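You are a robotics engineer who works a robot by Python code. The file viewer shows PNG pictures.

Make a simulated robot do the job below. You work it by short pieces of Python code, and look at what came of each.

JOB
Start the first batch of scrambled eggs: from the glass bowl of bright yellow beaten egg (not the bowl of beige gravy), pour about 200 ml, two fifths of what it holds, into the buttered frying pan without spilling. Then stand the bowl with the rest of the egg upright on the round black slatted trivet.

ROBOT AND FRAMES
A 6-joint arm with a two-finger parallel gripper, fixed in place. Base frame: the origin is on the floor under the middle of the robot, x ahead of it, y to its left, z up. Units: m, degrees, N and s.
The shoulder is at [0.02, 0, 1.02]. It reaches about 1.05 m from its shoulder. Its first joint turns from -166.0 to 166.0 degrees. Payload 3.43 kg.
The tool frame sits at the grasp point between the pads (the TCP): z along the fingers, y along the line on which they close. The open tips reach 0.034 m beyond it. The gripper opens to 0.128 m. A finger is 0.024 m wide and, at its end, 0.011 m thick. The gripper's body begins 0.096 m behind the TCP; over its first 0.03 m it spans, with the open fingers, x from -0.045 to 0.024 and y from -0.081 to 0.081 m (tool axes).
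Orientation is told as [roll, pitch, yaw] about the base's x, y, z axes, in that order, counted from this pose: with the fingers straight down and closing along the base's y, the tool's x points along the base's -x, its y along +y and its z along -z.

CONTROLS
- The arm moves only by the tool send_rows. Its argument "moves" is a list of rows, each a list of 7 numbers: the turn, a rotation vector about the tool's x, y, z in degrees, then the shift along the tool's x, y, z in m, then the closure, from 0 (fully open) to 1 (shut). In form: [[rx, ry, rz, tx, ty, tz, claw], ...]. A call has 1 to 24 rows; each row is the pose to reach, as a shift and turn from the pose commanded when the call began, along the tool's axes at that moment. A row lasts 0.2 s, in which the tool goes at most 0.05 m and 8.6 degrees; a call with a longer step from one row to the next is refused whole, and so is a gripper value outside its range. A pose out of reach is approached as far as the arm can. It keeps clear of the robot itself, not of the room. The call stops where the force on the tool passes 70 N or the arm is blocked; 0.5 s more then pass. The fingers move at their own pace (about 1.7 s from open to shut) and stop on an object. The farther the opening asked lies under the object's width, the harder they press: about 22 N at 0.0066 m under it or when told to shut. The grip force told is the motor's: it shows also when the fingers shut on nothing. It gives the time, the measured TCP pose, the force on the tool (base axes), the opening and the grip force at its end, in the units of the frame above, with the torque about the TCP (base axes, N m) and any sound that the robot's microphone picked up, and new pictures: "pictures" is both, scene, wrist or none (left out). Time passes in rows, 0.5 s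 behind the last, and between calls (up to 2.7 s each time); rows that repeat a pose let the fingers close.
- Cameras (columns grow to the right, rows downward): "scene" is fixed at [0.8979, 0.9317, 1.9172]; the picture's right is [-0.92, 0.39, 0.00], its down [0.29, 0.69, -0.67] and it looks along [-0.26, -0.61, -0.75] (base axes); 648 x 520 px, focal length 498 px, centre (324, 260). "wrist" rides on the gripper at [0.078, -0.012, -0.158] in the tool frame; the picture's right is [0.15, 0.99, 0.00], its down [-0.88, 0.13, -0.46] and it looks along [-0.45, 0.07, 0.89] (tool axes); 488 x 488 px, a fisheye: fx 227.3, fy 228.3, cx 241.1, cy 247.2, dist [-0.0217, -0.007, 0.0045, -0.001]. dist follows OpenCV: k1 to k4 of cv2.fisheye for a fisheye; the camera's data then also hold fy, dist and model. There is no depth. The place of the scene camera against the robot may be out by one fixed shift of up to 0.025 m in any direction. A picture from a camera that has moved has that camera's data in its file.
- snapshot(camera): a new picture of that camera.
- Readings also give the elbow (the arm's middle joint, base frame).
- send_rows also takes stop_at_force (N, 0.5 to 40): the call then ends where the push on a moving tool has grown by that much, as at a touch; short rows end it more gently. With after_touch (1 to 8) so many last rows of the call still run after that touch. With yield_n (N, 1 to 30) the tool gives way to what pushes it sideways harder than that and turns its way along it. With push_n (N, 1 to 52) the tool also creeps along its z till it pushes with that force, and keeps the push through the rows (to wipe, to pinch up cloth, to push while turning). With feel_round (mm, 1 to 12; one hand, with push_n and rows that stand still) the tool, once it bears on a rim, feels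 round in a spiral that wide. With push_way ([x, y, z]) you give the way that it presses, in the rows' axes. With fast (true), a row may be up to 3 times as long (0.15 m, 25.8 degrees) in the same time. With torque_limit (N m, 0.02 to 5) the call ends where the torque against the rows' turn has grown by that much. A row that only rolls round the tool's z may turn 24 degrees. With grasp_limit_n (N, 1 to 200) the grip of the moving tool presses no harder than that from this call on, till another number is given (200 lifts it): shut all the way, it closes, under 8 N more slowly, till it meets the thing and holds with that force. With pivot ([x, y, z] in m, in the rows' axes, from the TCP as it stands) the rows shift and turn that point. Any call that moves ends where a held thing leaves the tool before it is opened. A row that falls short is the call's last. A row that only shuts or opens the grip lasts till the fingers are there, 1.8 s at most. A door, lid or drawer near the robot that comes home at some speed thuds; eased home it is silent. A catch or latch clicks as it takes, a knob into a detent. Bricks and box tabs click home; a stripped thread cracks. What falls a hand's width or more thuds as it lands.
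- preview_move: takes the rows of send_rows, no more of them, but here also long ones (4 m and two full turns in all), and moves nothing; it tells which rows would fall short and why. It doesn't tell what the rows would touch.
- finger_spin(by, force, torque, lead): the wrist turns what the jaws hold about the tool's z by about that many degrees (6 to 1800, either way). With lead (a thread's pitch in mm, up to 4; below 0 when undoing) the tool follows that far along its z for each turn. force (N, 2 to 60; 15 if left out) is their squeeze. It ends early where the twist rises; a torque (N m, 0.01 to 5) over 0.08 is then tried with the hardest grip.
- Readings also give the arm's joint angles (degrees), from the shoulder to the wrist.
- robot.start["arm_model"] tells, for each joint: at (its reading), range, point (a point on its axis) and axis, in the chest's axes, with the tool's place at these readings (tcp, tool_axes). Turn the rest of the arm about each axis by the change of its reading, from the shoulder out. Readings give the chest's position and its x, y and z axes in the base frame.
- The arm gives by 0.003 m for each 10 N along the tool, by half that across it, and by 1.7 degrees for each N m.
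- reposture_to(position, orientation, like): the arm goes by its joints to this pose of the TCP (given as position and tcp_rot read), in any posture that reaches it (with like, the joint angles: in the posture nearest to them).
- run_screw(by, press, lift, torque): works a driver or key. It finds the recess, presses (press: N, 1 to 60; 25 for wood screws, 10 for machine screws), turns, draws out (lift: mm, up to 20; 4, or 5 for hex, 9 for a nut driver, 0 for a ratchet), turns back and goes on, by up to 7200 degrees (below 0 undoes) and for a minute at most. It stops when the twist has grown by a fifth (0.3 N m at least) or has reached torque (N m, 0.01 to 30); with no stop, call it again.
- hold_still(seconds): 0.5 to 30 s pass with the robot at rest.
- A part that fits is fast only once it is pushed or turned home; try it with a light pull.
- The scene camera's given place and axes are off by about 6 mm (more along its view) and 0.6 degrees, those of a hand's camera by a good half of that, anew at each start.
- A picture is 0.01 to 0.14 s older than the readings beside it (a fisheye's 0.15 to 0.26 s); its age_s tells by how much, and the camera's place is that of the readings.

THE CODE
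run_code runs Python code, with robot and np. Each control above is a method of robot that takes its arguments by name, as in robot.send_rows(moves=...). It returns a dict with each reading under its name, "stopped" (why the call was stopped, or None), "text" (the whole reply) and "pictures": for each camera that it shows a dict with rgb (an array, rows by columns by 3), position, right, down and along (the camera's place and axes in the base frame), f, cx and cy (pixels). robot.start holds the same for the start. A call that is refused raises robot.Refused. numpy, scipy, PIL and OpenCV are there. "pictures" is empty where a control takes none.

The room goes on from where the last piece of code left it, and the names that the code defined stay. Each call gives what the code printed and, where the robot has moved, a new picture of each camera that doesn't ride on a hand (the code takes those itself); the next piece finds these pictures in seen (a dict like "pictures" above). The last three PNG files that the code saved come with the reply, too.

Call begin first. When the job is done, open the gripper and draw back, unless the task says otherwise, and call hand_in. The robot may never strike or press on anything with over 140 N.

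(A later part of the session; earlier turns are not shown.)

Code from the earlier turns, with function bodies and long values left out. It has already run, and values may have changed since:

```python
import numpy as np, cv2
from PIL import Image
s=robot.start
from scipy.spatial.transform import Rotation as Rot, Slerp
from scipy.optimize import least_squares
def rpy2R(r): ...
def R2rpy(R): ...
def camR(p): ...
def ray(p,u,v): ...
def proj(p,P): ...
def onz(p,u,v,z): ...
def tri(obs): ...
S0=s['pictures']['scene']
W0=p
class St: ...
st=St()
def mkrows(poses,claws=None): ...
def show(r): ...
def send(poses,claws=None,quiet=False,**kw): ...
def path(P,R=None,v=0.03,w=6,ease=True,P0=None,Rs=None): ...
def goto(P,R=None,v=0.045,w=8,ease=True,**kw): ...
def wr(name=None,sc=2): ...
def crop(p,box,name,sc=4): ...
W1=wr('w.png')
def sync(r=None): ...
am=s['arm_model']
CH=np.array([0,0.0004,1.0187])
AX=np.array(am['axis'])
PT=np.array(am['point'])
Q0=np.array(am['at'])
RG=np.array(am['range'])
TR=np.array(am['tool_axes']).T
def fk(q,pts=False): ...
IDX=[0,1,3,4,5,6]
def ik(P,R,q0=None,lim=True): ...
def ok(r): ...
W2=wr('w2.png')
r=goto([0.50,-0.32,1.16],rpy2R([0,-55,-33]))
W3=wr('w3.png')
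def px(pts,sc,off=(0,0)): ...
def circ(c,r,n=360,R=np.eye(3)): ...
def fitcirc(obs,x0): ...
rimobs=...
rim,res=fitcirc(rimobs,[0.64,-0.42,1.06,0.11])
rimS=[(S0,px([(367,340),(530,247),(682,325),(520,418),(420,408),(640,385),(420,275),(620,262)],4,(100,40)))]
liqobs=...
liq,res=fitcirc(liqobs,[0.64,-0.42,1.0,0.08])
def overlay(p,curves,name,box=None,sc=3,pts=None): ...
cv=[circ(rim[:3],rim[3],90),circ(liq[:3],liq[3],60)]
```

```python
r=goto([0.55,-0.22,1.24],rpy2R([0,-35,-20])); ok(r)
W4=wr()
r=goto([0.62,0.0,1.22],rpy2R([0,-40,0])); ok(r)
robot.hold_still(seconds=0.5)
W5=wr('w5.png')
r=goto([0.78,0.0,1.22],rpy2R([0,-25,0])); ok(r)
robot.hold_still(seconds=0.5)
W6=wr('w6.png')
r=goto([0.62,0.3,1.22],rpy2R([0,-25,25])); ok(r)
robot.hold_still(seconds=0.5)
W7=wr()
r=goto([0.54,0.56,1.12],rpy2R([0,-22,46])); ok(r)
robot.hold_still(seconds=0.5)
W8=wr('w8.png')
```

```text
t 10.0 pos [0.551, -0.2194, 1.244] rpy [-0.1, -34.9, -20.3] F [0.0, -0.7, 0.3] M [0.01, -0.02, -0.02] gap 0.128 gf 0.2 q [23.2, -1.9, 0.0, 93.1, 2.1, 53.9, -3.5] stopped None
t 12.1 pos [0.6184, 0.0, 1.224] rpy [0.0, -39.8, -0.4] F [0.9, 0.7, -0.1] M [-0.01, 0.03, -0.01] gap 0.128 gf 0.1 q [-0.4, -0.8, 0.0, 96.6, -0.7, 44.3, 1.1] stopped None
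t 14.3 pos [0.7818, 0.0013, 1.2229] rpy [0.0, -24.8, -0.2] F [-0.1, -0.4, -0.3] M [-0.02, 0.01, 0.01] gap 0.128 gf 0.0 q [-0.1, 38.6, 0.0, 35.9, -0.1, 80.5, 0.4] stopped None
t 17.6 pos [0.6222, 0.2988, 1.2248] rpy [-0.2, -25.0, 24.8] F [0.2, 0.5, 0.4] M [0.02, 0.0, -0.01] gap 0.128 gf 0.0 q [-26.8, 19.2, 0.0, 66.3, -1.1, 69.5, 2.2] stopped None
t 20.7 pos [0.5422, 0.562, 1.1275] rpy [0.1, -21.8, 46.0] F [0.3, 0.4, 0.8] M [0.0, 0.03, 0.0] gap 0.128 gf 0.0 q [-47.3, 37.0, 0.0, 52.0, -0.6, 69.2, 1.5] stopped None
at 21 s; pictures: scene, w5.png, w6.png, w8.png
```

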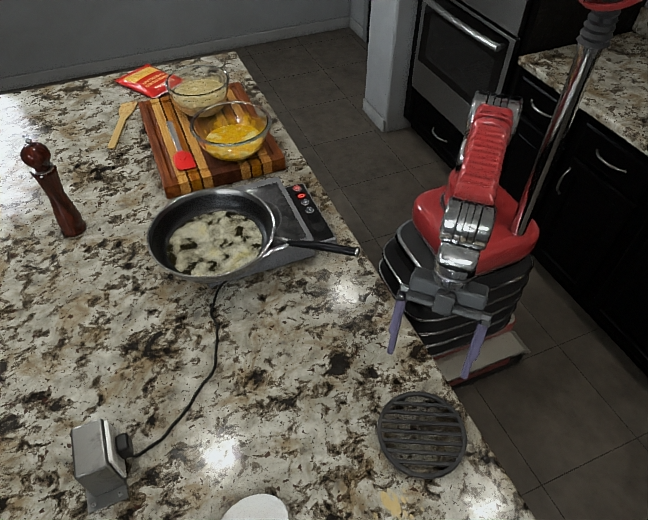

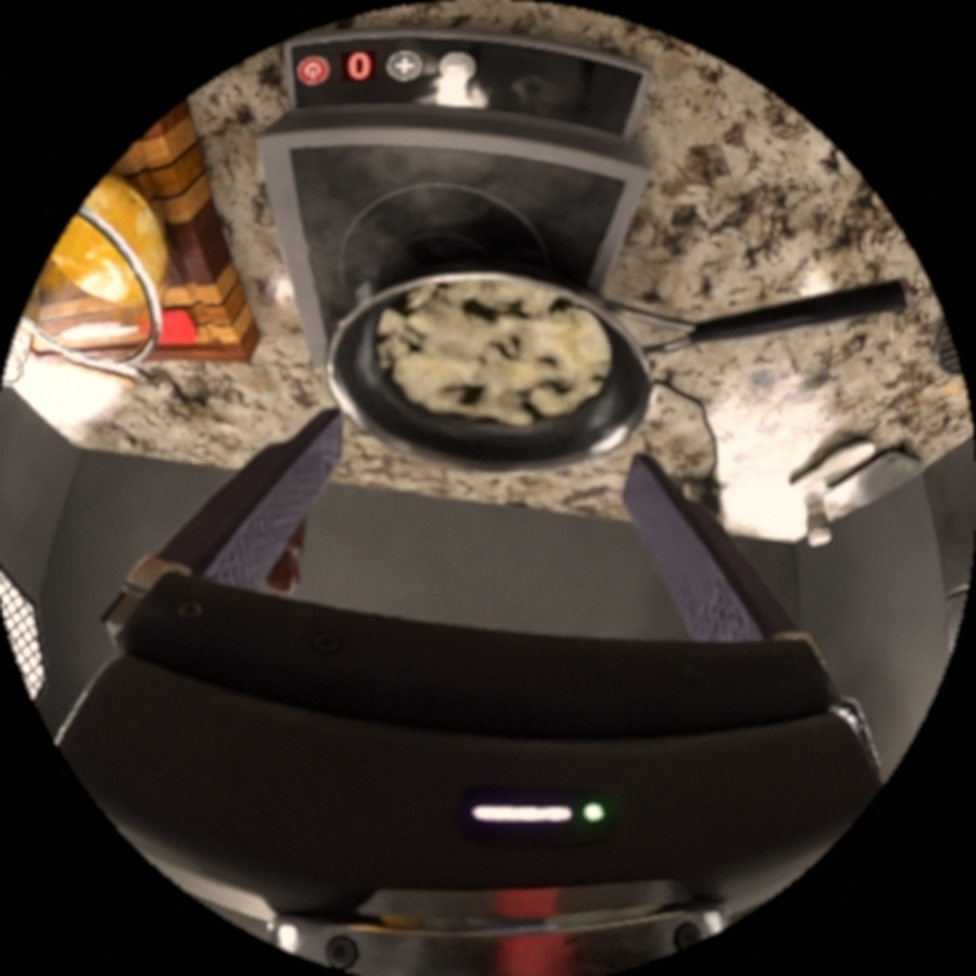

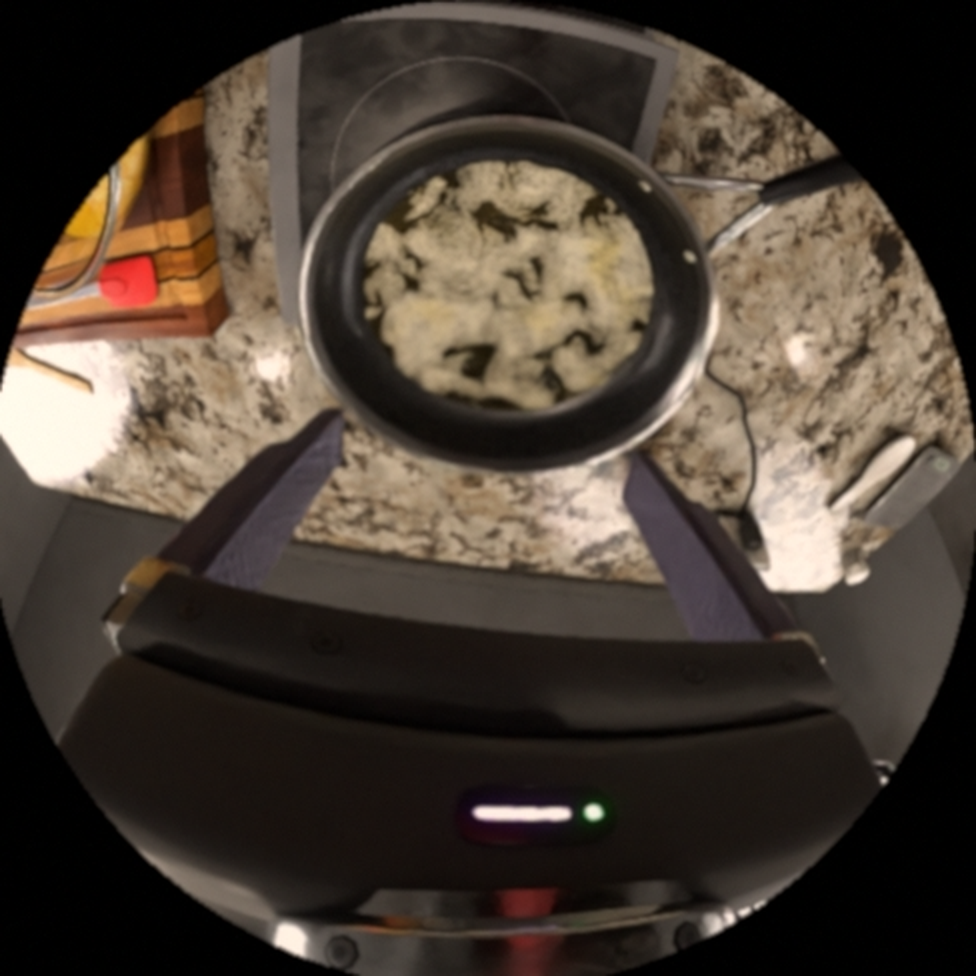

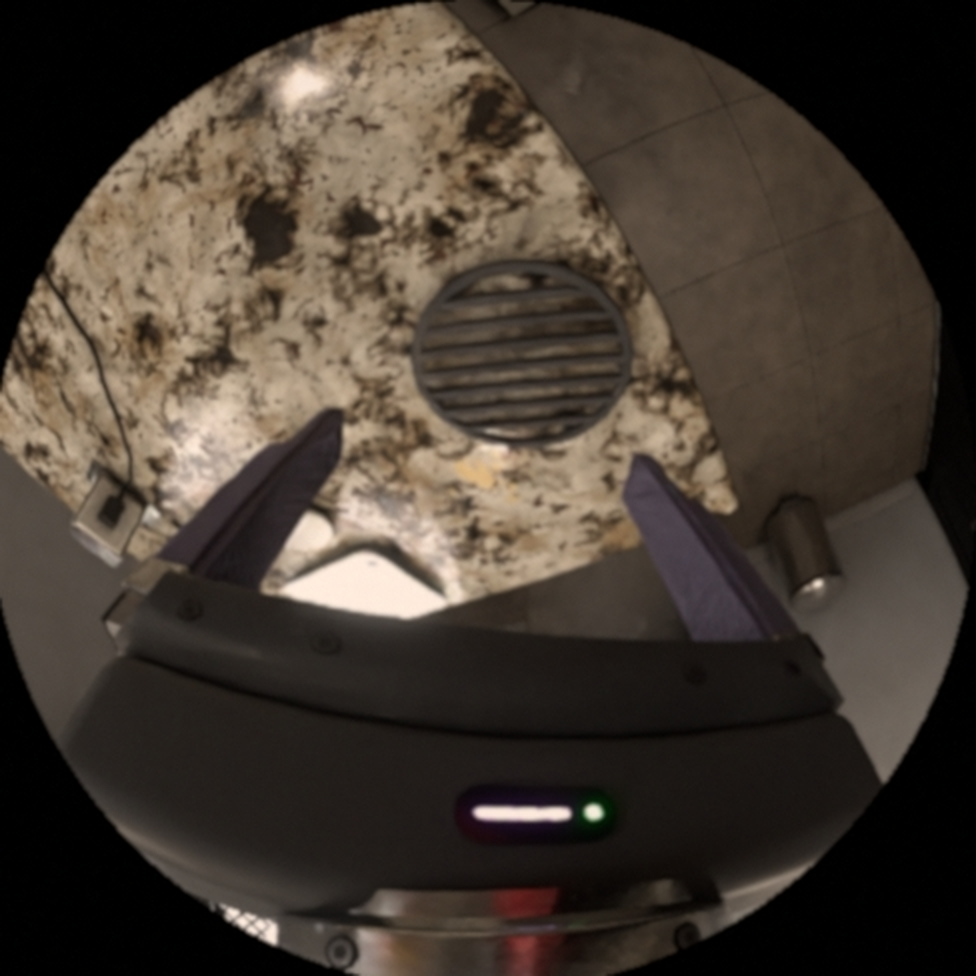

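```python
sync()
views=[S0,W0,W1,W2,W3,W4,W5,W6,W7,W8]
res_=0.0015; xs=np.arange(0.44,1.2,res_); ys=np.arange(-0.9,0.95,res_)
XX,YY=np.meshgrid(xs,ys,indexing='ij')
wm=np.zeros((488,488),np.uint8); cv2.circle(wm,(243,243),232,1,-1)
cv2.fillPoly(wm,[np.array([(0,488),(40,320),(60,280),(130,215),(165,198),(178,205),(175,240),(138,292),(240,310),(340,312),(308,245),(316,222),(335,230),(365,255),(410,315),(440,380),(488,488)])],0)
def ortho(p,z=0.912):
    uv=proj(p,np.c_[XX.ravel(),YY.ravel(),np.full(XX.size,z)]).astype(np.float32)
    mx,my=uv[:,0].reshape(XX.shape),uv[:,1].reshape(XX.shape)
    g=cv2.cvtColor(p['rgb'],cv2.COLOR_RGB2GRAY).astype(np.float32)
    m=wm if p.get('model') else np.ones(g.shape,np.uint8)
    o=cv2.remap(g,mx,my,cv2.INTER_CUBIC); m=cv2.remap(m,mx,my,cv2.INTER_NEAREST)
    sc=np.minimum(np.hypot(*np.gradient(mx)),np.hypot(*np.gradient(my)))
    o=cv2.GaussianBlur(o,(0,0),1.2)-cv2.GaussianBlur(o,(0,0),10)
    return o,(m>0)&(sc>0.3)
O=[ortho(v) for v in views]
M=[];h=20;sr=20
for a in range(len(views)):
  for b in range(a+1,len(views)):
    for i in range(h+sr,len(xs)-h-sr,25):
      for j in range(h+sr,len(ys)-h-sr,25):
        if not(O[a][1][i-h:i+h+1,j-h:j+h+1].all() and O[b][1][i-h:i+h+1,j-h:j+h+1].all()): continue
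        x,y=xs[i],ys[j]
        if 0.47<x<0.9 and -0.85<y<0.15: continue
        c=cv2.matchTemplate(O[b][0][i-h-sr:i+h+sr+1,j-h-sr:j+h+sr+1],O[a][0][i-h:i+h+1,j-h:j+h+1],cv2.TM_CCOEFF_NORMED)
        k=np.unravel_index(c.argmax(),c.shape)
        if c.max()<0.75 or min(k)==0 or max(k)==2*sr: continue
        di=0.5*(c[k[0]-1,k[1]]-c[k[0]+1,k[1]])/(c[k[0]-1,k[1]]-2*c[k]+c[k[0]+1,k[1]])
        dj=0.5*(c[k[0],k[1]-1]-c[k[0],k[1]+1])/(c[k[0],k[1]-1]-2*c[k]+c[k[0],k[1]+1])
        M.append((a,b,proj(views[a],[x,y,0.912])[0],proj(views[b],[x+(k[0]-sr+di)*res_,y+(k[1]-sr+dj)*res_,0.912])[0]))
from collections import Counter
print(len(M),Counter((m[0],m[1]) for m in M))
def corr(p,x):
    q=dict(p); R=camR(p)
    d=x[0:6] if p.get('model') else x[6:12]
    q['position']=np.array(p['position'])+R@d[3:6]; R=R@Rot.from_rotvec(d[:3]).as_matrix()
    q['right'],q['down'],q['along']=R.T; return q
def lray(p,uv): return camR(p).T@ray(p,*uv)[1]
LM=[(a,b,lray(views[a],ua),lray(views[b],ub)) for a,b,ua,ub in M]
# also hand-picked off-plane points
man=[[(0,301,195.5),(1,196.5,237.5),(2,317,171),(3,384.5,50.5),(6,179,33)],
     [(1,183,235.5),(2,301.5,167.5),(3,368.5,51.5),(4,407,82),(6,156,35)]]
A_=np.array([m[0] for m in LM]);B_=np.array([m[1] for m in LM]);DA=np.array([m[2] for m in LM]);DB=np.array([m[3] for m in LM])
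def f(x):
    V=[corr(v,x) for v in views]; Rs=np.array([camR(v) for v in V]); Ps=np.array([v['position'] for v in V])
    def hit(I,D):
        d=np.einsum('nij,nj->ni',Rs[I],D); return Ps[I]+d*((x[12]-Ps[I][:,2])/d[:,2])[:,None]
    e=(hit(A_,DA)-hit(B_,DB))[:,:2].ravel()/0.002
    ex=np.concatenate([np.ravel(tri([(V[i],u,v) for i,u,v in mm])[1]) for mm in man])*0
    return np.r_[e,x[0:3]/0.006*2,x[3:6]/0.003*2,x[6:9]/0.01*2,x[9:12]/0.015*2]
x0=np.zeros(13);x0[12]=0.912
o=least_squares(f,x0,loss='soft_l1',x_scale=0.01); CAL=o.x
print(np.degrees(CAL[:3]),CAL[3:6],np.degrees(CAL[6:9]),CAL[9:12],CAL[12]); print(np.median(abs(f(x0)[:-12]))*2,np.median(abs(o.fun[:-12]))*2)
C=lambda p:corr(p,CAL)
for mm in man: print(tri([(C(views[i]),u,v) for i,u,v in mm]))
```

```text
744 Counter({(0, 8): 127, (8, 9): 108, (0, 9): 98, (0, 7): 83, (7, 8): 52, (7, 9): 47, (0, 6): 38, (6, 8): 28, (6, 9): 18, (2, 6): 15, (0, 1): 12, (0, 2): 12, (1, 8): 12, (0, 3): 10, (6, 7): 10, (1, 9): 9, (2, 8): 9, (3, 7): 9, (1, 6): 7, (5, 8): 6, (0, 5): 5, (1, 5): 5, (5, 6): 5, (1, 2): 4, (2, 7): 4, (2, 3): 3, (2, 5): 3, (3, 5): 2, (1, 7): 1, (3, 6): 1, (5, 7): 1})
[-0.164   0.1245 -0.2711] [ 0.0003 -0.0017  0.007 ] [-0.0404 -0.4669 -0.018 ] [-0.0002  0.0047  0.0024] 0.9169505179083581
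8.722914464771636 0.4962437198616221
(array([ 0.5401, -0.1206,  0.9523]), [array([-0.3, -0.1]), array([ 0.2, -0. ]), array([0.1, 0.7]), array([-0.3, -0.5]), array([-0.1, -0.7])])
(array([ 0.5401, -0.155 ,  0.9541]), [array([-0.4,  0.4]), array([0.7, 0.8]), array([-0.5, -0.2]), array([-0.3, -0.9]), array([-0.2, -0.5])])
at 21 s; pictures: none, as the robot has not moved
```

```python
cc=lambda obs:[(C(p),q) for p,q in obs]
rim,res=fitcirc(cc(rimobs+rimS),rim); print('rim',rim,res)
liqobs2=liqobs+[(S0,px([(290,470),(340,402),(430,368),(540,353),(650,372),(715,420)],8,(170,80))),(W3,px([(450,485),(560,490),(350,455)],5,(150,90)))]
liq,res=fitcirc(cc(liqobs2),liq); print('liq',liq,res)
panobs=[(W6,px([(303,300),(340,190),(490,117),(620,155),(714,300),(660,425),(520,471),(370,425)],2)),
(W5,px([(331,370),(380,298),(480,274),(590,297),(651,385),(600,450),(500,467),(380,437)],2)),
(S0,px([(193,790),(280,660),(460,600),(620,635),(697,750),(620,890),(420,948),(260,905)],4,(100,40)))]
pan,res=fitcirc(cc(panobs),[0.82,0,1.04,0.15]); print('pan',pan,res)
butobs=[(W6,px([(364,280),(410,190),(500,161),(610,195),(654,285),(620,370),(520,410),(410,375)],2)),
(W5,px([(377,335),(420,395),(510,423),(590,400),(611,350)],2)),
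(S0,px([(275,830),(340,730),(480,685),(610,720),(650,800)],4,(100,40)))]
but,res=fitcirc(cc(butobs),[0.82,0,0.99,0.11]); print('butter',but,res)
trobs=[(W8,px([(412,350),(440,290),(520,260),(600,287),(634,355),(600,420),(525,447),(445,420)],2)),
(S0,np.array([(376.5,428),(415,391),(467.5,440),(428,479),(390,462),(453,405)]))]
triv,res=fitcirc(cc(trobs),[0.56,0.63,0.93,0.09]); print('trivet',triv,res)
print('board top corner near +y',tri([(C(W2),*px([(573,122)],2)[0]),(C(W1),*px([(938,118)],4,(0,120))[0]),(C(S0),*px([(738,462)],4,(100,40))[0]),(C(W3),*px([(583,168)],2)[0])]))
print('board top corner near -y',tri([(C(W2),*px([(150,375)],2)[0]),(C(W1),*px([(175,120)],4,(0,120))[0]),(C(S0),*px([(557,168)],4,(100,40))[0]),(C(W3),*px([(176,328)],2)[0])]))
print('handle end',tri([(C(W5),*px([(905,293)],2)[0]),(C(S0),*px([(1030,846)],4,(100,40))[0])]))
print('hob top corner',tri([(C(W5),*px([(259,137)],2)[0]),(C(W2),*px([(722,157)],2)[0]),(C(W3),*px([(770,240)],2)[0]),(C(S0),*px([(715,550)],4,(100,40))[0])]))
grav,res=fitcirc(cc([(W1,px([(110,330),(190,252),(290,320),(342,500),(280,592),(180,500)],4,(0,120))),(S0,px([(266,180),(400,103),(512,150),(380,222),(470,195)],4,(100,40)))]),[0.68,-0.69,1.07,0.1]);print('gravy',grav,res)
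cv=[circ(rim[:3],rim[3],90),circ(liq[:3],liq[3],60),circ(pan[:3],pan[3],90),circ(but[:3],but[3],60),circ(triv[:3],triv[3],60),circ(grav[:3],grav[3],60)]
overlay(C(S0),cv,'c.png',(130,50,480,500),3);overlay(C(W3),cv,'b.png',(150,90,370,250),5)
```

```text
rim [ 0.6586 -0.402   1.0618  0.1187] [-1.4 -1.8 -0.6 -0.1  0.5  0.4  0.1  2.5 -0.3 -0.2  0.6 -0.   0.3 -0.2
  0.4  0.1  1.5  0.9  1.4  0.  -1.7 -0.7 -0.8 -0.2  1.1 -0.7 -0.   0.7
 -0.1 -0.7]
liq [ 0.6581 -0.4018  0.9999  0.0897] [-0.5 -1.4  0.3 -0.1  0.5 -1.   0.7  0.6  0.9  0.9  0.6 -0.9 -0.2  1.5
 -0.5 -0.9  0.1 -0.7 -0.6 -0.6 -0.9  1.  -0.8  1.3]
pan [0.8223 0.0111 1.0399 0.1545] [ 0.   0.8  0.9 -2.3  0.5  2.9  0.5  0.9 -0.3 -1.1 -0.4  2.3 -0.5 -1.9
 -2.3 -0.3  0.4  0.5  0.  -1.  -0.3  1.3 -1.1 -1.8]
butter [0.8217 0.0117 0.9922 0.1196] [ 0.2  0.5 -1.3  0.3 -0.2  0.8  0.5  0.5  0.3 -3.1 -0.6  0.4 -0.3 -0.4
  0.7  0.6  0.7 -0.2]
trivet [0.5651 0.6282 0.9308 0.0899] [-0.3  0.1 -0.5 -0.5 -0.3 -0.8 -0.1 -0.2  0.3  0.2  0.5  0.4  0.3  1.6]
board top corner near +y (array([ 0.5267, -0.298 ,  0.9693]), [array([-0. , -1.2]), array([0.3, 0.6]), array([0.2, 0.6]), array([-1.9,  1.6])])
board top corner near -y (array([ 0.5297, -0.8116,  0.9622]), [array([ 0.1, -1.2]), array([0.6, 0.1]), array([-0.9, -0.3]), array([-0.8,  0.6])])
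handle end (array([0.5397, 0.2516, 1.0827]), [array([ 0.4, -0.2]), array([-0.3,  0. ])])
hob top corner (array([ 0.5837, -0.192 ,  0.9809]), [array([-0.5, -1.4]), array([2.5, 0.9]), array([-1.6, -1.3]), array([-0.5, -0.1])])
gravy [ 0.6943 -0.6775  1.0693  0.1001] [ 2.4  0.  -0.4 -0.2  1.8 -5.6  1.   0.2  0.2 -0.5 -1.4]
at 21 s; pictures: c.png, b.png
```

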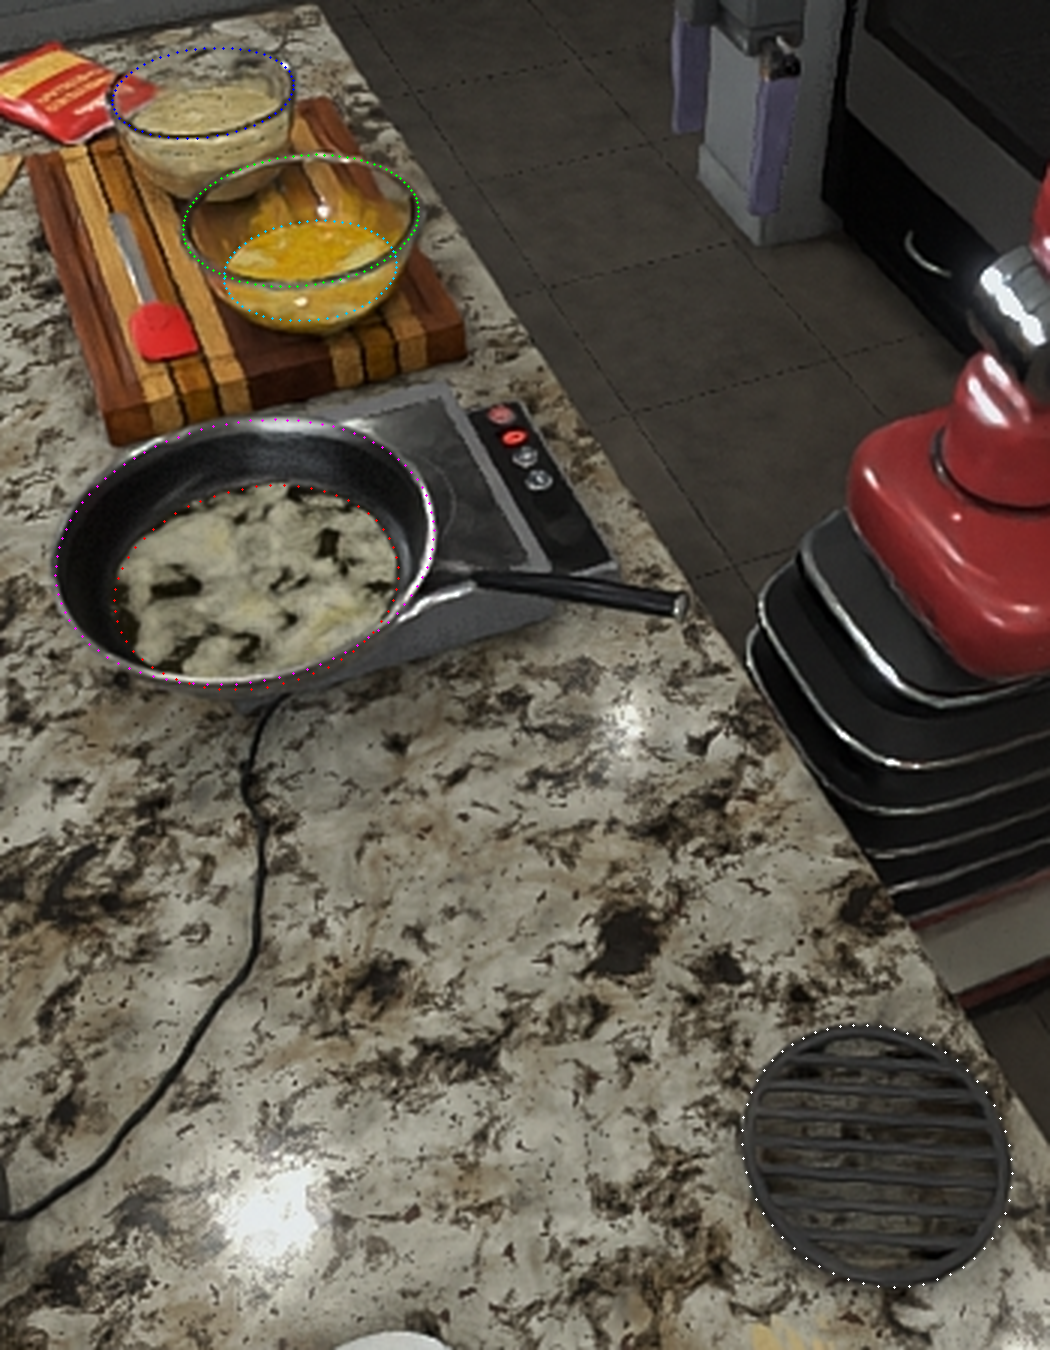

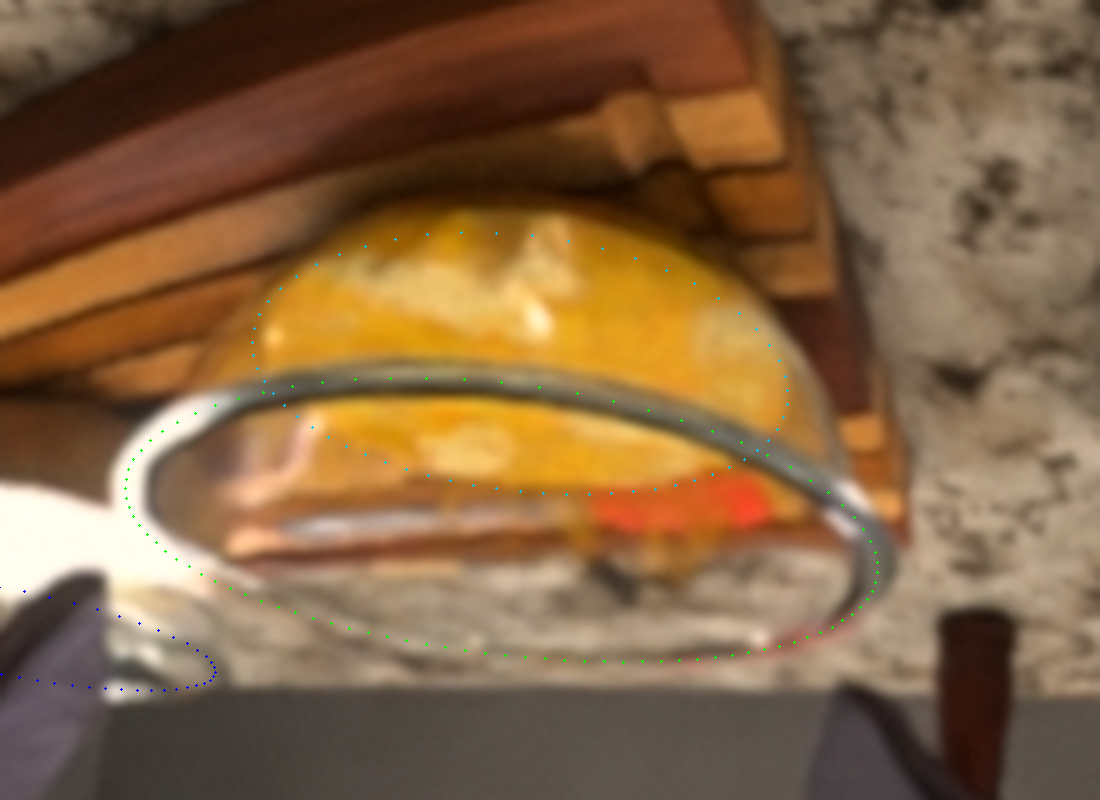

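```python
def chk(poses,q0=None,pr=True):
    q=q0; Q=[];E=[]
    for P,R in poses:
        q,e=ik(P,R,q); Q.append(q);E.append(e)
    Q=np.array(Q)
    if pr: print('maxerr',round(max(E),1),'min',Q.min(0).round(0),'max',Q.max(0).round(0),'maxstep',(abs(np.diff(Q,axis=0)).max(0).round(0) if len(Q)>1 else ''))
    return Q,E
r=goto([0.52,0.40,1.24],rpy2R([0,-25,37])); ok(r)
r=goto([0.55,0.0,1.24],rpy2R([0,-30,0])); ok(r); sync()
r=goto([0.45,-0.29,1.18],rpy2R([0,-40,-33])); ok(r); sync()
pp=path([0.45,-0.29,1.035],rpy2R([0,-45,-33]),v=0.03); chk(pp)
r=send(pp); ok(r)
robot.hold_still(seconds=0.5)
W9=wr('w9.png')
overlay(C(W9),[circ(rim[:3],rim[3],90),circ(liq[:3],liq[3],60)],'b.png',(160,190,340,330),6)
```

```text
t 23.0 pos [0.5193, 0.3966, 1.2361] rpy [0.3, -25.1, 36.8] F [-0.1, 0.3, 0.0] M [-0.01, 0.02, -0.01] gap 0.128 gf 0.0 q [-38.8, 13.8, 0.0, 72.2, -0.5, 68.9, 1.9] stopped None
t 26.5 pos [0.5485, 0.0016, 1.2361] rpy [0.1, -30.3, -0.4] F [0.0, -0.2, 0.8] M [0.01, 0.03, 0.02] gap 0.128 gf 0.1 q [-0.2, -5.8, 0.0, 96.7, -0.3, 58.8, 0.6] stopped None
t 29.0 pos [0.4495, -0.2935, 1.1767] rpy [-0.1, -39.8, -32.7] F [-0.4, -1.2, -0.6] M [0.03, 0.02, 0.01] gap 0.128 gf 0.0 q [35.0, -11.8, 0.0, 114.2, 2.1, 37.7, -3.4] stopped None
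maxerr 0.0 min [ 35. -12.   0. 115.   2.   8.  -9.] max [ 35.  -6.   0. 133.   8.  37.  -4.] maxstep [0. 1. 0. 4. 2. 6. 2.]
t 31.0 pos [0.4498, -0.2875, 1.0378] rpy [0.1, -44.8, -33.3] F [-0.3, 0.5, -0.3] M [0.04, -0.01, 0.01] gap 0.128 gf 0.0 q [34.1, -6.9, 0.0, 132.9, 4.1, 9.3, -4.5] stopped None
at 32 s; pictures: scene, w9.png, b.png
```

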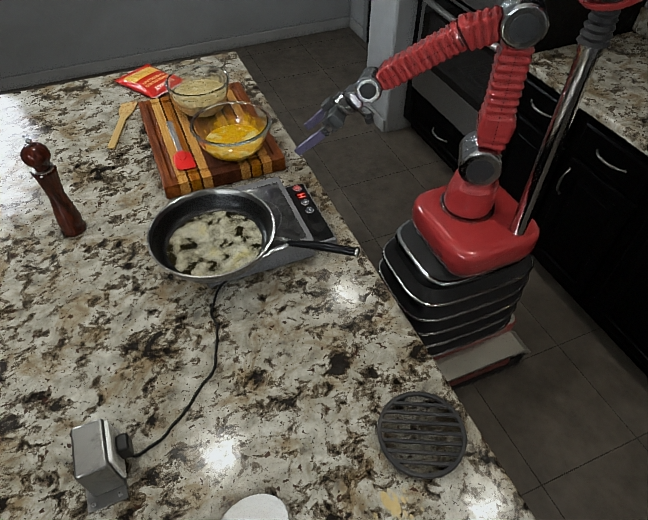

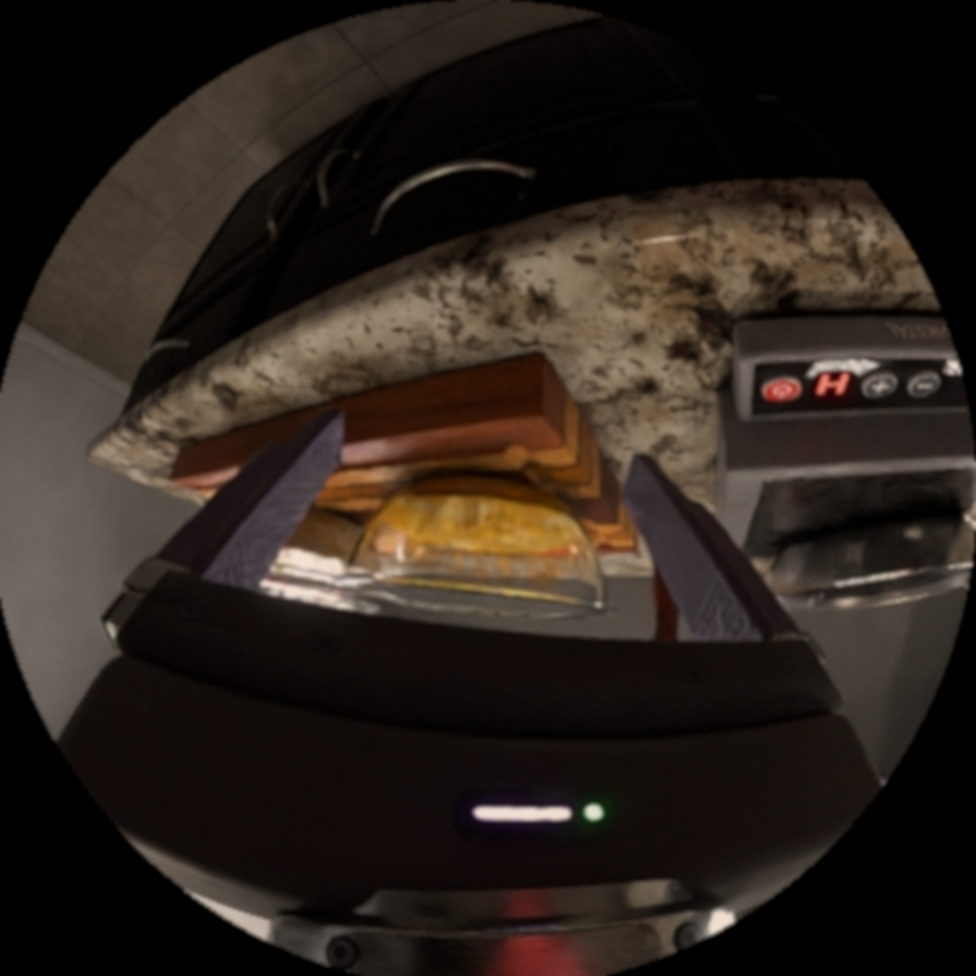

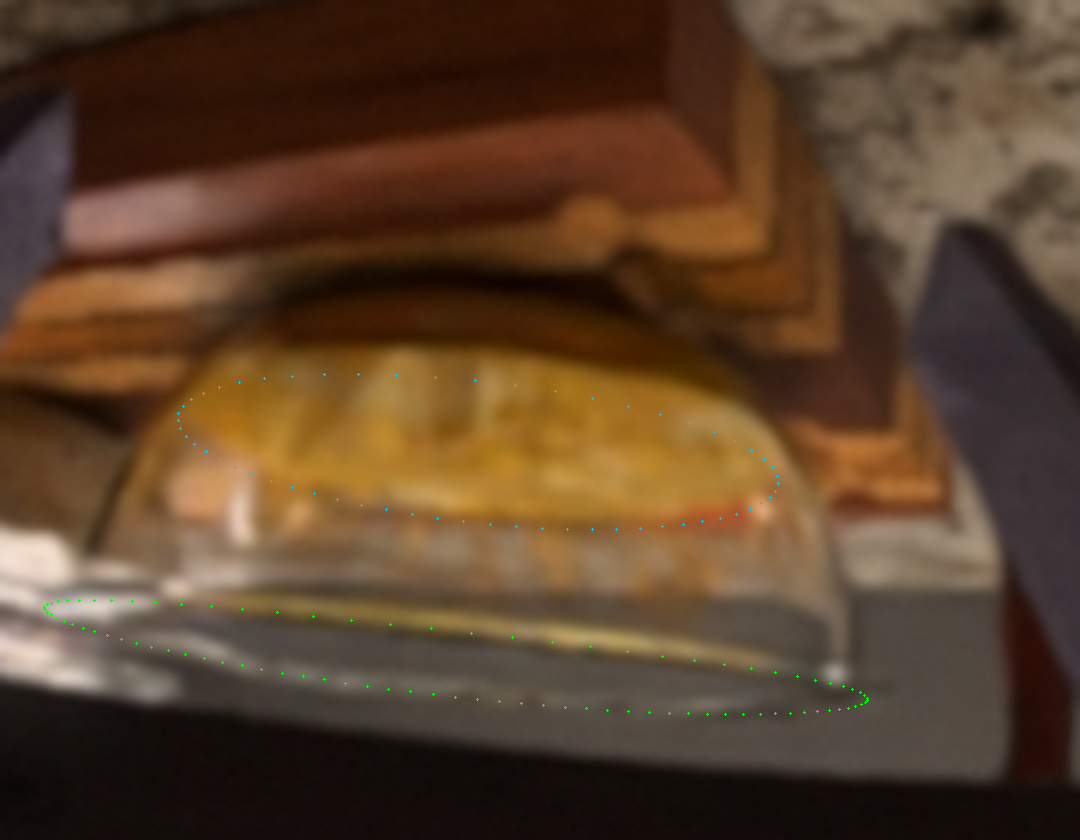

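```python
ims=[];FF=[]
for i in range(10):
    r=robot.hold_still(seconds=0.5); FF.append(r['contact_force']+r['moment'])
    ims.append(wr()['rgb'].astype(float))
print(r['text']); FF=np.array(FF); print(FF.mean(0),FF.std(0))
Image.fromarray(np.hstack([im[175:215,375:450] for im in ims]).astype(np.uint8)).resize((1500,80)).save('a.png')
Wa=dict(W9); Wa['rgb']=np.mean(ims,0).astype(np.uint8)
def sideview(p,c,name,ext=0.14,z0=0.94,z1=1.09,res=0.00025,gain=1.6,sil=True):
    o=np.array(p['position']); d=np.array(c[:2])-o[:2]; D=np.linalg.norm(d); d/=D; t=np.array([d[1],-d[0]])
    rr=np.arange(-ext,ext,res); zz=np.arange(z1,z0,-res); RR,ZZ=np.meshgrid(rr,zz)
    sn=RR/D if sil else 0*RR
    X=c[0]+RR*np.sqrt(1-sn**2)*t[0]-RR*sn*d[0]; Y=c[1]+RR*np.sqrt(1-sn**2)*t[1]-RR*sn*d[1]
    uv=proj(p,np.c_[X.ravel(),Y.ravel(),ZZ.ravel()]).astype(np.float32)
    im=cv2.remap(p['rgb'],uv[:,0].reshape(RR.shape),uv[:,1].reshape(RR.shape),cv2.INTER_CUBIC).astype(float)
    im=im+1.0*(im-cv2.GaussianBlur(im,(0,0),12))
    im=np.clip(im*gain,0,255).astype(np.uint8)
    for a in np.arange(-0.13,0.131,0.01):
        for z in np.arange(z0+0.01,z1,0.01): cv2.circle(im,(int(round((a+ext)/res)),int(round((z1-z)/res))),1,(0,255,0),-1)
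        cv2.putText(im,'%d'%round(a*100),(int((a+ext)/res)-8,12),0,0.4,(0,255,255))
    for z in np.arange(z0+0.01,z1,0.01): cv2.putText(im,'%.2f'%z,(0,int((z1-z)/res)+4),0,0.4,(0,255,255))
    Image.fromarray(im).save(name)
sideview(C(Wa),rim,'b.png')
sideview(C(W3),rim,'c.png',gain=1.1)
```

```text
time: 36.6
position: [0.45, -0.2876, 1.0376]
tcp_rot: [0.1, -44.8, -33.3]
contact_force: [1.2, 0.1, -0.2]
mean force: [-0.48, -0.18, 0.13]
moment: [0.01, -0.03, 0.03]
finger_gap: 0.128
grasp_force: 0.0
joint angles: [34.1, -6.9, 0.0, 132.8, 4.1, 9.3, -4.5]
elbow: [0.0118, 0.0038, 1.4214]
chest position: [-0.0002, 0.0004, 1.0187]
chest axes: [[1.0, 0.0, -0.0002], [0.0, 1.0, 0.0], [0.0002, 0.0, 1.0]]
[-0.12  -0.06  -0.08   0.004 -0.012  0.003] [0.7153 0.4716 0.3341 0.0191 0.014  0.0162]
at 37 s; pictures: scene, a.png, b.png, c.png
```

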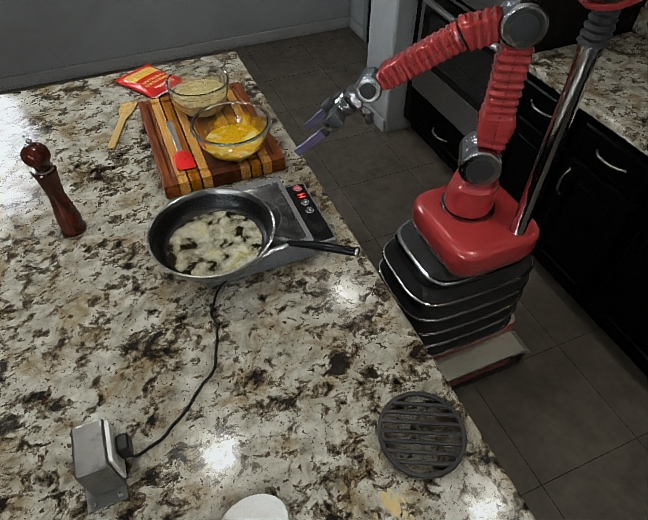

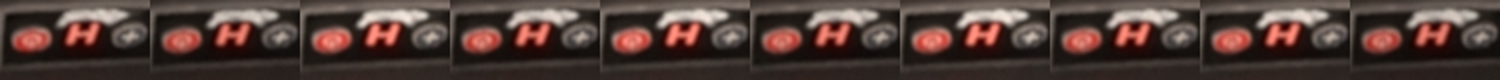

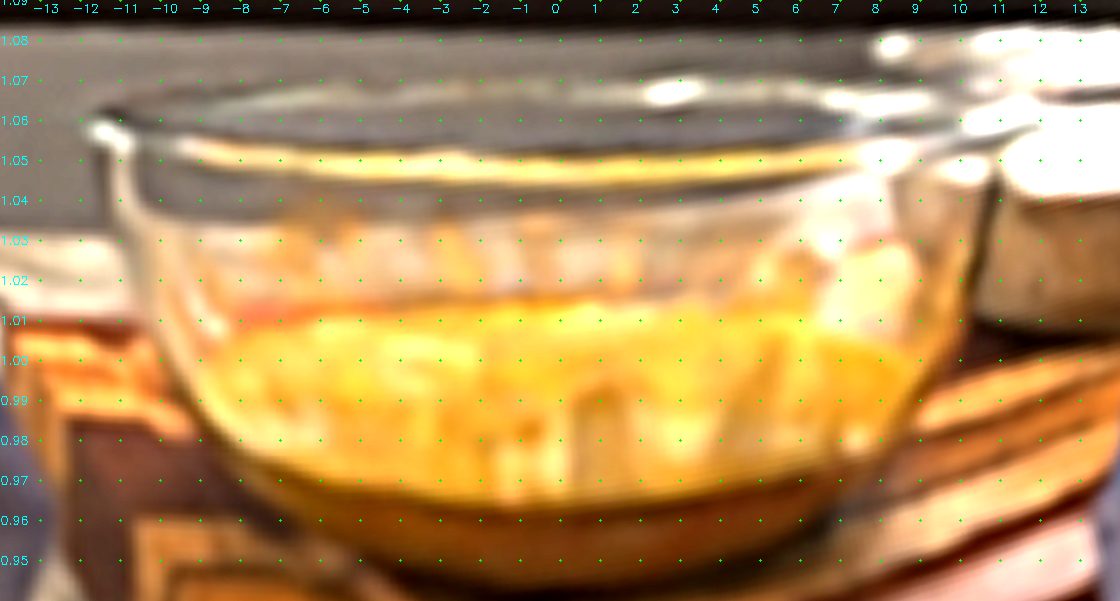

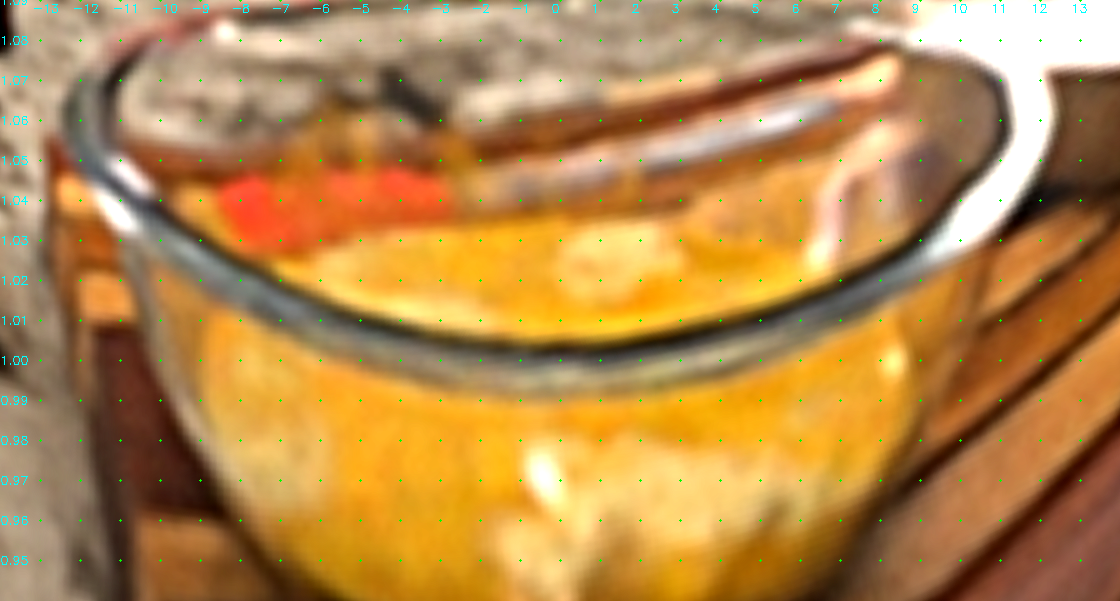

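```python
# bowl frame: origin rim centre (z=1.062)
pz=np.array([0.968,0.97,0.975,0.98,0.99,1.0,1.01,1.02,1.03,1.04,1.05,1.06,1.064])-1.062
pr=np.array([0.04,0.052,0.066,0.074,0.084,0.0905,0.096,0.100,0.1035,0.106,0.108,0.1105,0.114])
g=0.002
gx,gy,gz=np.meshgrid(np.arange(-0.115,0.116,g),np.arange(-0.115,0.116,g),np.arange(pz[0]+0.0005,pz[-1],0.001),indexing='ij')
mk=np.hypot(gx,gy)<np.interp(gz,pz,pr); VX=np.c_[gx[mk],gy[mk],gz[mk]]; dv=g*g*0.001*1e6
print('vol to 1.0',(VX[:,2]<-0.062).sum()*dv,'full',len(VX)*dv)
def cap(th):
    t=np.radians(th); up=np.array([-np.sin(t),0,np.cos(t)]); lip=np.array([0.114,0,0.002])
    m=VX@up<lip@up; return m.sum()*dv,VX[m].mean(0)
for th in range(36,66,2): print(th,round(cap(th)[0]),cap(th)[1])
def Rz(a): return Rot.from_euler('z',a,degrees=True).as_matrix()
def Ry(a): return Rot.from_euler('y',a,degrees=True).as_matrix()
def Rx(a): return Rot.from_euler('x',a,degrees=True).as_matrix()
# grip on the bowl's -x side; bowl frame +x from grip to centre
def grip(al=24,phi=0,depth=0.028):
    a=np.radians(al); z=np.array([np.sin(a),0,-np.cos(a)]); x=np.array([0,1.,0]); y=np.cross(z,x)
    R=np.c_[x,y,z]@Ry(phi); P=np.array([-0.1172,0,-0.002])+R[:,2]*depth
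    return P,R
def pourpose(lip,az,psi,th,G):
    # az: world azimuth of pour; psi: lip's azimuth in the bowl frame
    Rb=Rz(az)@Ry(th)@Rz(-psi); c=np.array(lip)-Rb@(Rz(psi)@np.array([0.124,0,0]))
    return c+Rb@G[0],Rb@G[1],c,Rb
for phi in (0,10,-10):
  G=grip(phi=phi)
  for psi in (0,10,20,30,45):
    out=[]
    for az in (70,90,110):
      best=None
      for lx in np.arange(0.84,0.69,-0.02):
        P,R,c,Rb=pourpose([lx,0.0,1.07],az,psi,57,G); q,e=ik(P,R,[0,30,0,40,30,90,20])
        if e<1: best=(round(lx,2),q.round(0)[[1,3,4,5,6]].tolist()); break
      out.append(best)
    print(phi,psi,out)
```

```text
vol to 1.0 580.944 full 2719.024
36 502 [ 0.0524  0.     -0.0609]
38 435 [ 0.0559  0.     -0.0608]
40 375 [ 0.0592  0.     -0.0607]
42 321 [ 0.0624  0.     -0.0605]
44 274 [ 0.0654  0.     -0.0601]
46 231 [ 0.0682  0.     -0.0597]
48 193 [ 0.071   0.     -0.0593]
50 160 [ 0.0737  0.     -0.0587]
52 129 [ 0.0764  0.     -0.058 ]
54 103 [ 0.0789  0.     -0.0571]
56 80 [ 0.0817  0.     -0.0558]
58 60 [ 0.0841  0.     -0.0548]
60 44 [ 0.0865  0.     -0.0534]
62 30 [ 0.0892  0.     -0.0514]
64 19 [ 0.0917  0.     -0.0493]
0 0 [None, None, None]
0 10 [(np.float64(0.72), [41.0, 30.0, -36.0, 112.0, 16.0]), (np.float64(0.72), [42.0, 29.0, -34.0, 101.0, -2.0]), (np.float64(0.72), [45.0, 24.0, -29.0, 93.0, -20.0])]
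0 20 [(np.float64(0.76), [44.0, 27.0, -37.0, 110.0, 25.0]), (np.float64(0.76), [43.0, 30.0, -34.0, 97.0, 8.0]), (np.float64(0.76), [46.0, 24.0, -28.0, 88.0, -11.0])]
0 30 [(np.float64(0.8), [48.0, 22.0, -40.0, 108.0, 34.0]), (np.float64(0.8), [43.0, 30.0, -35.0, 92.0, 18.0]), (np.float64(0.8), [46.0, 25.0, -27.0, 82.0, -1.0])]
0 45 [(np.float64(0.84), [46.0, 30.0, -43.0, 101.0, 52.0]), (np.float64(0.84), [39.0, 41.0, -39.0, 82.0, 38.0]), (np.float64(0.84), [40.0, 41.0, -29.0, 68.0, 17.0])]
10 0 [None, None, None]
10 10 [None, None, None]
10 20 [(np.float64(0.7), [35.0, 41.0, -31.0, 113.0, 28.0]), (np.float64(0.72), [43.0, 28.0, -33.0, 107.0, 7.0]), (np.float64(0.72), [47.0, 20.0, -30.0, 100.0, -12.0])]
10 30 [(np.float64(0.76), [44.0, 27.0, -33.0, 114.0, 35.0]), (np.float64(0.76), [43.0, 28.0, -32.0, 103.0, 17.0]), (np.float64(0.76), [48.0, 19.0, -27.0, 96.0, -3.0])]
10 45 [(np.float64(0.82), [50.0, 18.0, -36.0, 112.0, 48.0]), (np.float64(0.82), [44.0, 30.0, -32.0, 95.0, 32.0]), (np.float64(0.82), [48.0, 23.0, -25.0, 86.0, 12.0])]
-10 0 [(np.float64(0.72), [40.0, 33.0, -36.0, 105.0, 7.0]), (np.float64(0.72), [41.0, 31.0, -32.0, 94.0, -11.0]), (np.float64(0.72), [44.0, 26.0, -26.0, 87.0, -29.0])]
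-10 10 [(np.float64(0.76), [42.0, 31.0, -38.0, 103.0, 16.0]), (np.float64(0.76), [41.0, 32.0, -34.0, 90.0, -1.0]), (np.float64(0.76), [45.0, 26.0, -25.0, 82.0, -20.0])]
-10 20 [(np.float64(0.8), [45.0, 27.0, -42.0, 101.0, 26.0]), (np.float64(0.8), [42.0, 33.0, -36.0, 85.0, 10.0]), (np.float64(0.8), [45.0, 27.0, -26.0, 75.0, -11.0])]
-10 30 [(np.float64(0.84), [51.0, 19.0, -46.0, 101.0, 33.0]), (np.float64(0.84), [43.0, 33.0, -39.0, 81.0, 21.0]), (np.float64(0.84), [45.0, 30.0, -27.0, 69.0, -0.0])]
-10 45 [(np.float64(0.84), [38.0, 47.0, -51.0, 90.0, 60.0]), (np.float64(0.84), [32.0, 57.0, -48.0, 69.0, 47.0]), (np.float64(0.84), [32.0, 57.0, -36.0, 51.0, 25.0])]
at 37 s; pictures: none, as the robot has not moved
```

```python
for phi in (0,-8):
  G=grip(phi=phi)
  for psi in (0,10,20,30):
    out=[]
    for az in (45,60,75,90):
      best=None
      for lx in np.arange(0.84,0.69,-0.01):
        P,R,c,Rb=pourpose([lx,-0.01,1.08],az,psi,45,G); q,e=ik(P,R,[0,30,0,40,-30,90,20])
        if e<1: best=(float(round(lx,2)),q.round(0)[[3,4,5,6]].tolist()); break
      out.append(best)
    print(phi,psi,out)
G=grip()
for c,az in (([0.6586,-0.402,1.062],-32),([0.6586,-0.402,1.2],-32),([0.565,0.628,1.03],49),([0.565,0.628,1.2],49)):
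    print(ik(np.array(c)+Rz(az)@G[0],Rz(az)@G[1],[0,30,0,40,0,90,90]))
r=robot.hold_still(seconds=10); print(r['text'])
```

```text
0 0 [(0.72, [43.0, -18.0, 115.0, 32.0]), (0.72, [31.0, -21.0, 115.0, 14.0]), (0.71, [17.0, -23.0, 115.0, -3.0]), None]
0 10 [(0.76, [37.0, -21.0, 115.0, 42.0]), (0.76, [27.0, -23.0, 113.0, 24.0]), (0.75, [11.0, -24.0, 114.0, 6.0]), (0.72, [23.0, -21.0, 103.0, -7.0])]
0 20 [(0.79, [34.0, -24.0, 114.0, 52.0]), (0.8, [19.0, -26.0, 113.0, 33.0]), (0.78, [25.0, -24.0, 104.0, 19.0]), (0.76, [23.0, -21.0, 99.0, 3.0])]
0 30 [(0.82, [29.0, -27.0, 114.0, 62.0]), (0.83, [21.0, -28.0, 109.0, 44.0]), (0.82, [22.0, -26.0, 101.0, 29.0]), (0.8, [24.0, -22.0, 93.0, 14.0])]
-8 0 [(0.77, [29.0, -23.0, 114.0, 30.0]), (0.76, [23.0, -24.0, 111.0, 13.0]), (0.74, [22.0, -23.0, 105.0, -2.0]), (0.72, [11.0, -20.0, 104.0, -17.0])]
-8 10 [(0.8, [26.0, -27.0, 114.0, 40.0]), (0.8, [11.0, -28.0, 112.0, 21.0]), (0.78, [19.0, -24.0, 102.0, 8.0]), (0.76, [11.0, -20.0, 100.0, -8.0])]
-8 20 [(0.83, [19.0, -32.0, 115.0, 48.0]), (0.83, [15.0, -31.0, 108.0, 32.0]), (0.82, [13.0, -27.0, 101.0, 17.0]), (0.8, [16.0, -22.0, 93.0, 3.0])]
-8 30 [(0.84, [28.0, -35.0, 110.0, 61.0]), (0.84, [34.0, -33.0, 98.0, 48.0]), (0.84, [33.0, -30.0, 90.0, 32.0]), (0.84, [18.0, -24.0, 88.0, 14.0])]
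(array([32.2834, 18.203 ,  0.    , 95.1636,  0.1651, 42.6344, 89.6118]), np.float64(1.31047308022833e-13))
(array([32.2822, 15.2663,  0.    , 79.3462,  0.126 , 61.3885, 89.6736]), np.float64(9.697246312225916e-13))
(array([-49.0314,  30.3249,   0.    ,  81.5145,  -0.004 ,  44.159 ,
        90.0296]), np.float64(3.3908546529990714e-13))
(array([-49.0287,  28.0627,   0.    ,  60.701 ,  -0.0028,  67.2347,
        90.025 ]), np.float64(3.1161410597406854e-13))
time: 46.6
position: [0.45, -0.2876, 1.0376]
tcp_rot: [0.0, -44.8, -33.3]
contact_force: [-1.3, 0.4, 0.2]
mean force: [-0.02, -0.07, -0.04]
moment: [-0.02, -0.01, 0.01]
finger_gap: 0.128
grasp_force: 0.1
joint angles: [34.1, -6.9, 0.0, 132.8, 4.1, 9.3, -4.5]
elbow: [0.0118, 0.0038, 1.4214]
chest position: [-0.0002, 0.0004, 1.0187]
chest axes: [[1.0, 0.0, -0.0002], [0.0, 1.0, 0.0], [0.0002, 0.0, 1.0]]
at 47 s; pictures: scene
```

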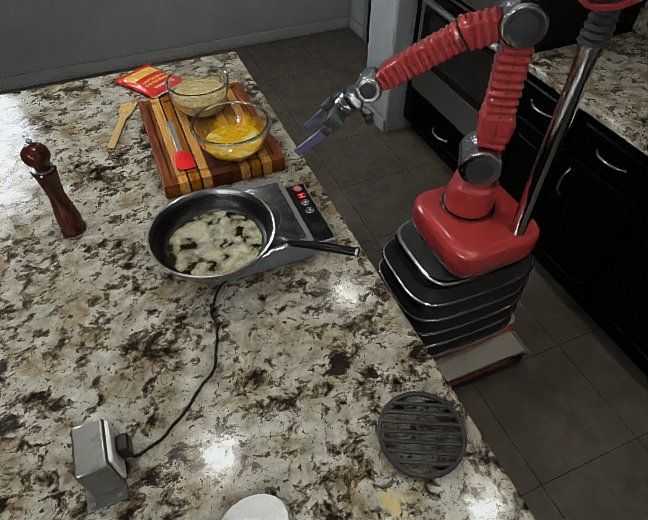

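```python
sync()
r=goto([0.46,-0.29,1.20],rpy2R([0,-30,-32])); ok(r); sync()
AZ0=-32
BC=np.array([0.6586,-0.402,1.062])
G=grip(24,0,0.028); GP=BC+Rz(AZ0)@G[0]; GR=Rz(AZ0)@G[1]
pre=GP-GR[:,2]*0.14
pp=path(pre,GR); chk(pp)
r=send(pp); ok(r); sync()
pre=GP-GR[:,2]*0.085
pp=path(pre,GR,v=0.02); pp+= [pp[-1]]*6
r=send(pp,claws=[0.66]*len(pp)); ok(r)
print(pre,R2rpy(GR))
W10=wr()
overlay(C(W10),[circ(rim[:3],0.124,120),circ(rim[:3],0.111,120),circ(liq[:3],liq[3],60),np.array([st.p+st.R[:,2]*k for k in np.arange(0,0.13,0.005)])],'b.png',(100,80,488,340),3)
```

```text
t 48.3 pos [0.4609, -0.2934, 1.2007] rpy [0.0, -30.3, -32.0] F [0.8, -0.1, -0.1] M [-0.01, -0.02, -0.01] gap 0.128 gf 0.0 q [34.1, -6.1, 0.0, 101.9, 1.4, 53.8, -2.7] stopped None
maxerr 0.0 min [32. -6.  0. 92. -1. 54. -2.] max [ 34.   7.   0. 102.   1.  58.  90.] maxstep [0. 1. 0. 1. 0. 0. 6.]
t 53.4 pos [0.5208, -0.3126, 1.1602] rpy [23.8, 0.3, -121.9] F [-0.1, 0.4, 0.3] M [0.0, -0.04, 0.01] gap 0.128 gf 0.2 q [32.2, 6.6, 0.0, 91.9, 0.4, 57.8, 89.5] stopped None
t 55.7 pos [0.5396, -0.3297, 1.1135] rpy [24.3, -0.2, -121.7] F [0.8, -0.5, -0.4] M [0.03, -0.01, 0.02] gap 0.0433 gf 0.0 q [32.4, 10.6, 0.0, 93.7, 0.0, 51.5, 89.4] stopped None
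[ 0.5395 -0.3276  1.1121] [  24.    0. -122.]
at 56 s; pictures: scene, b.png
```

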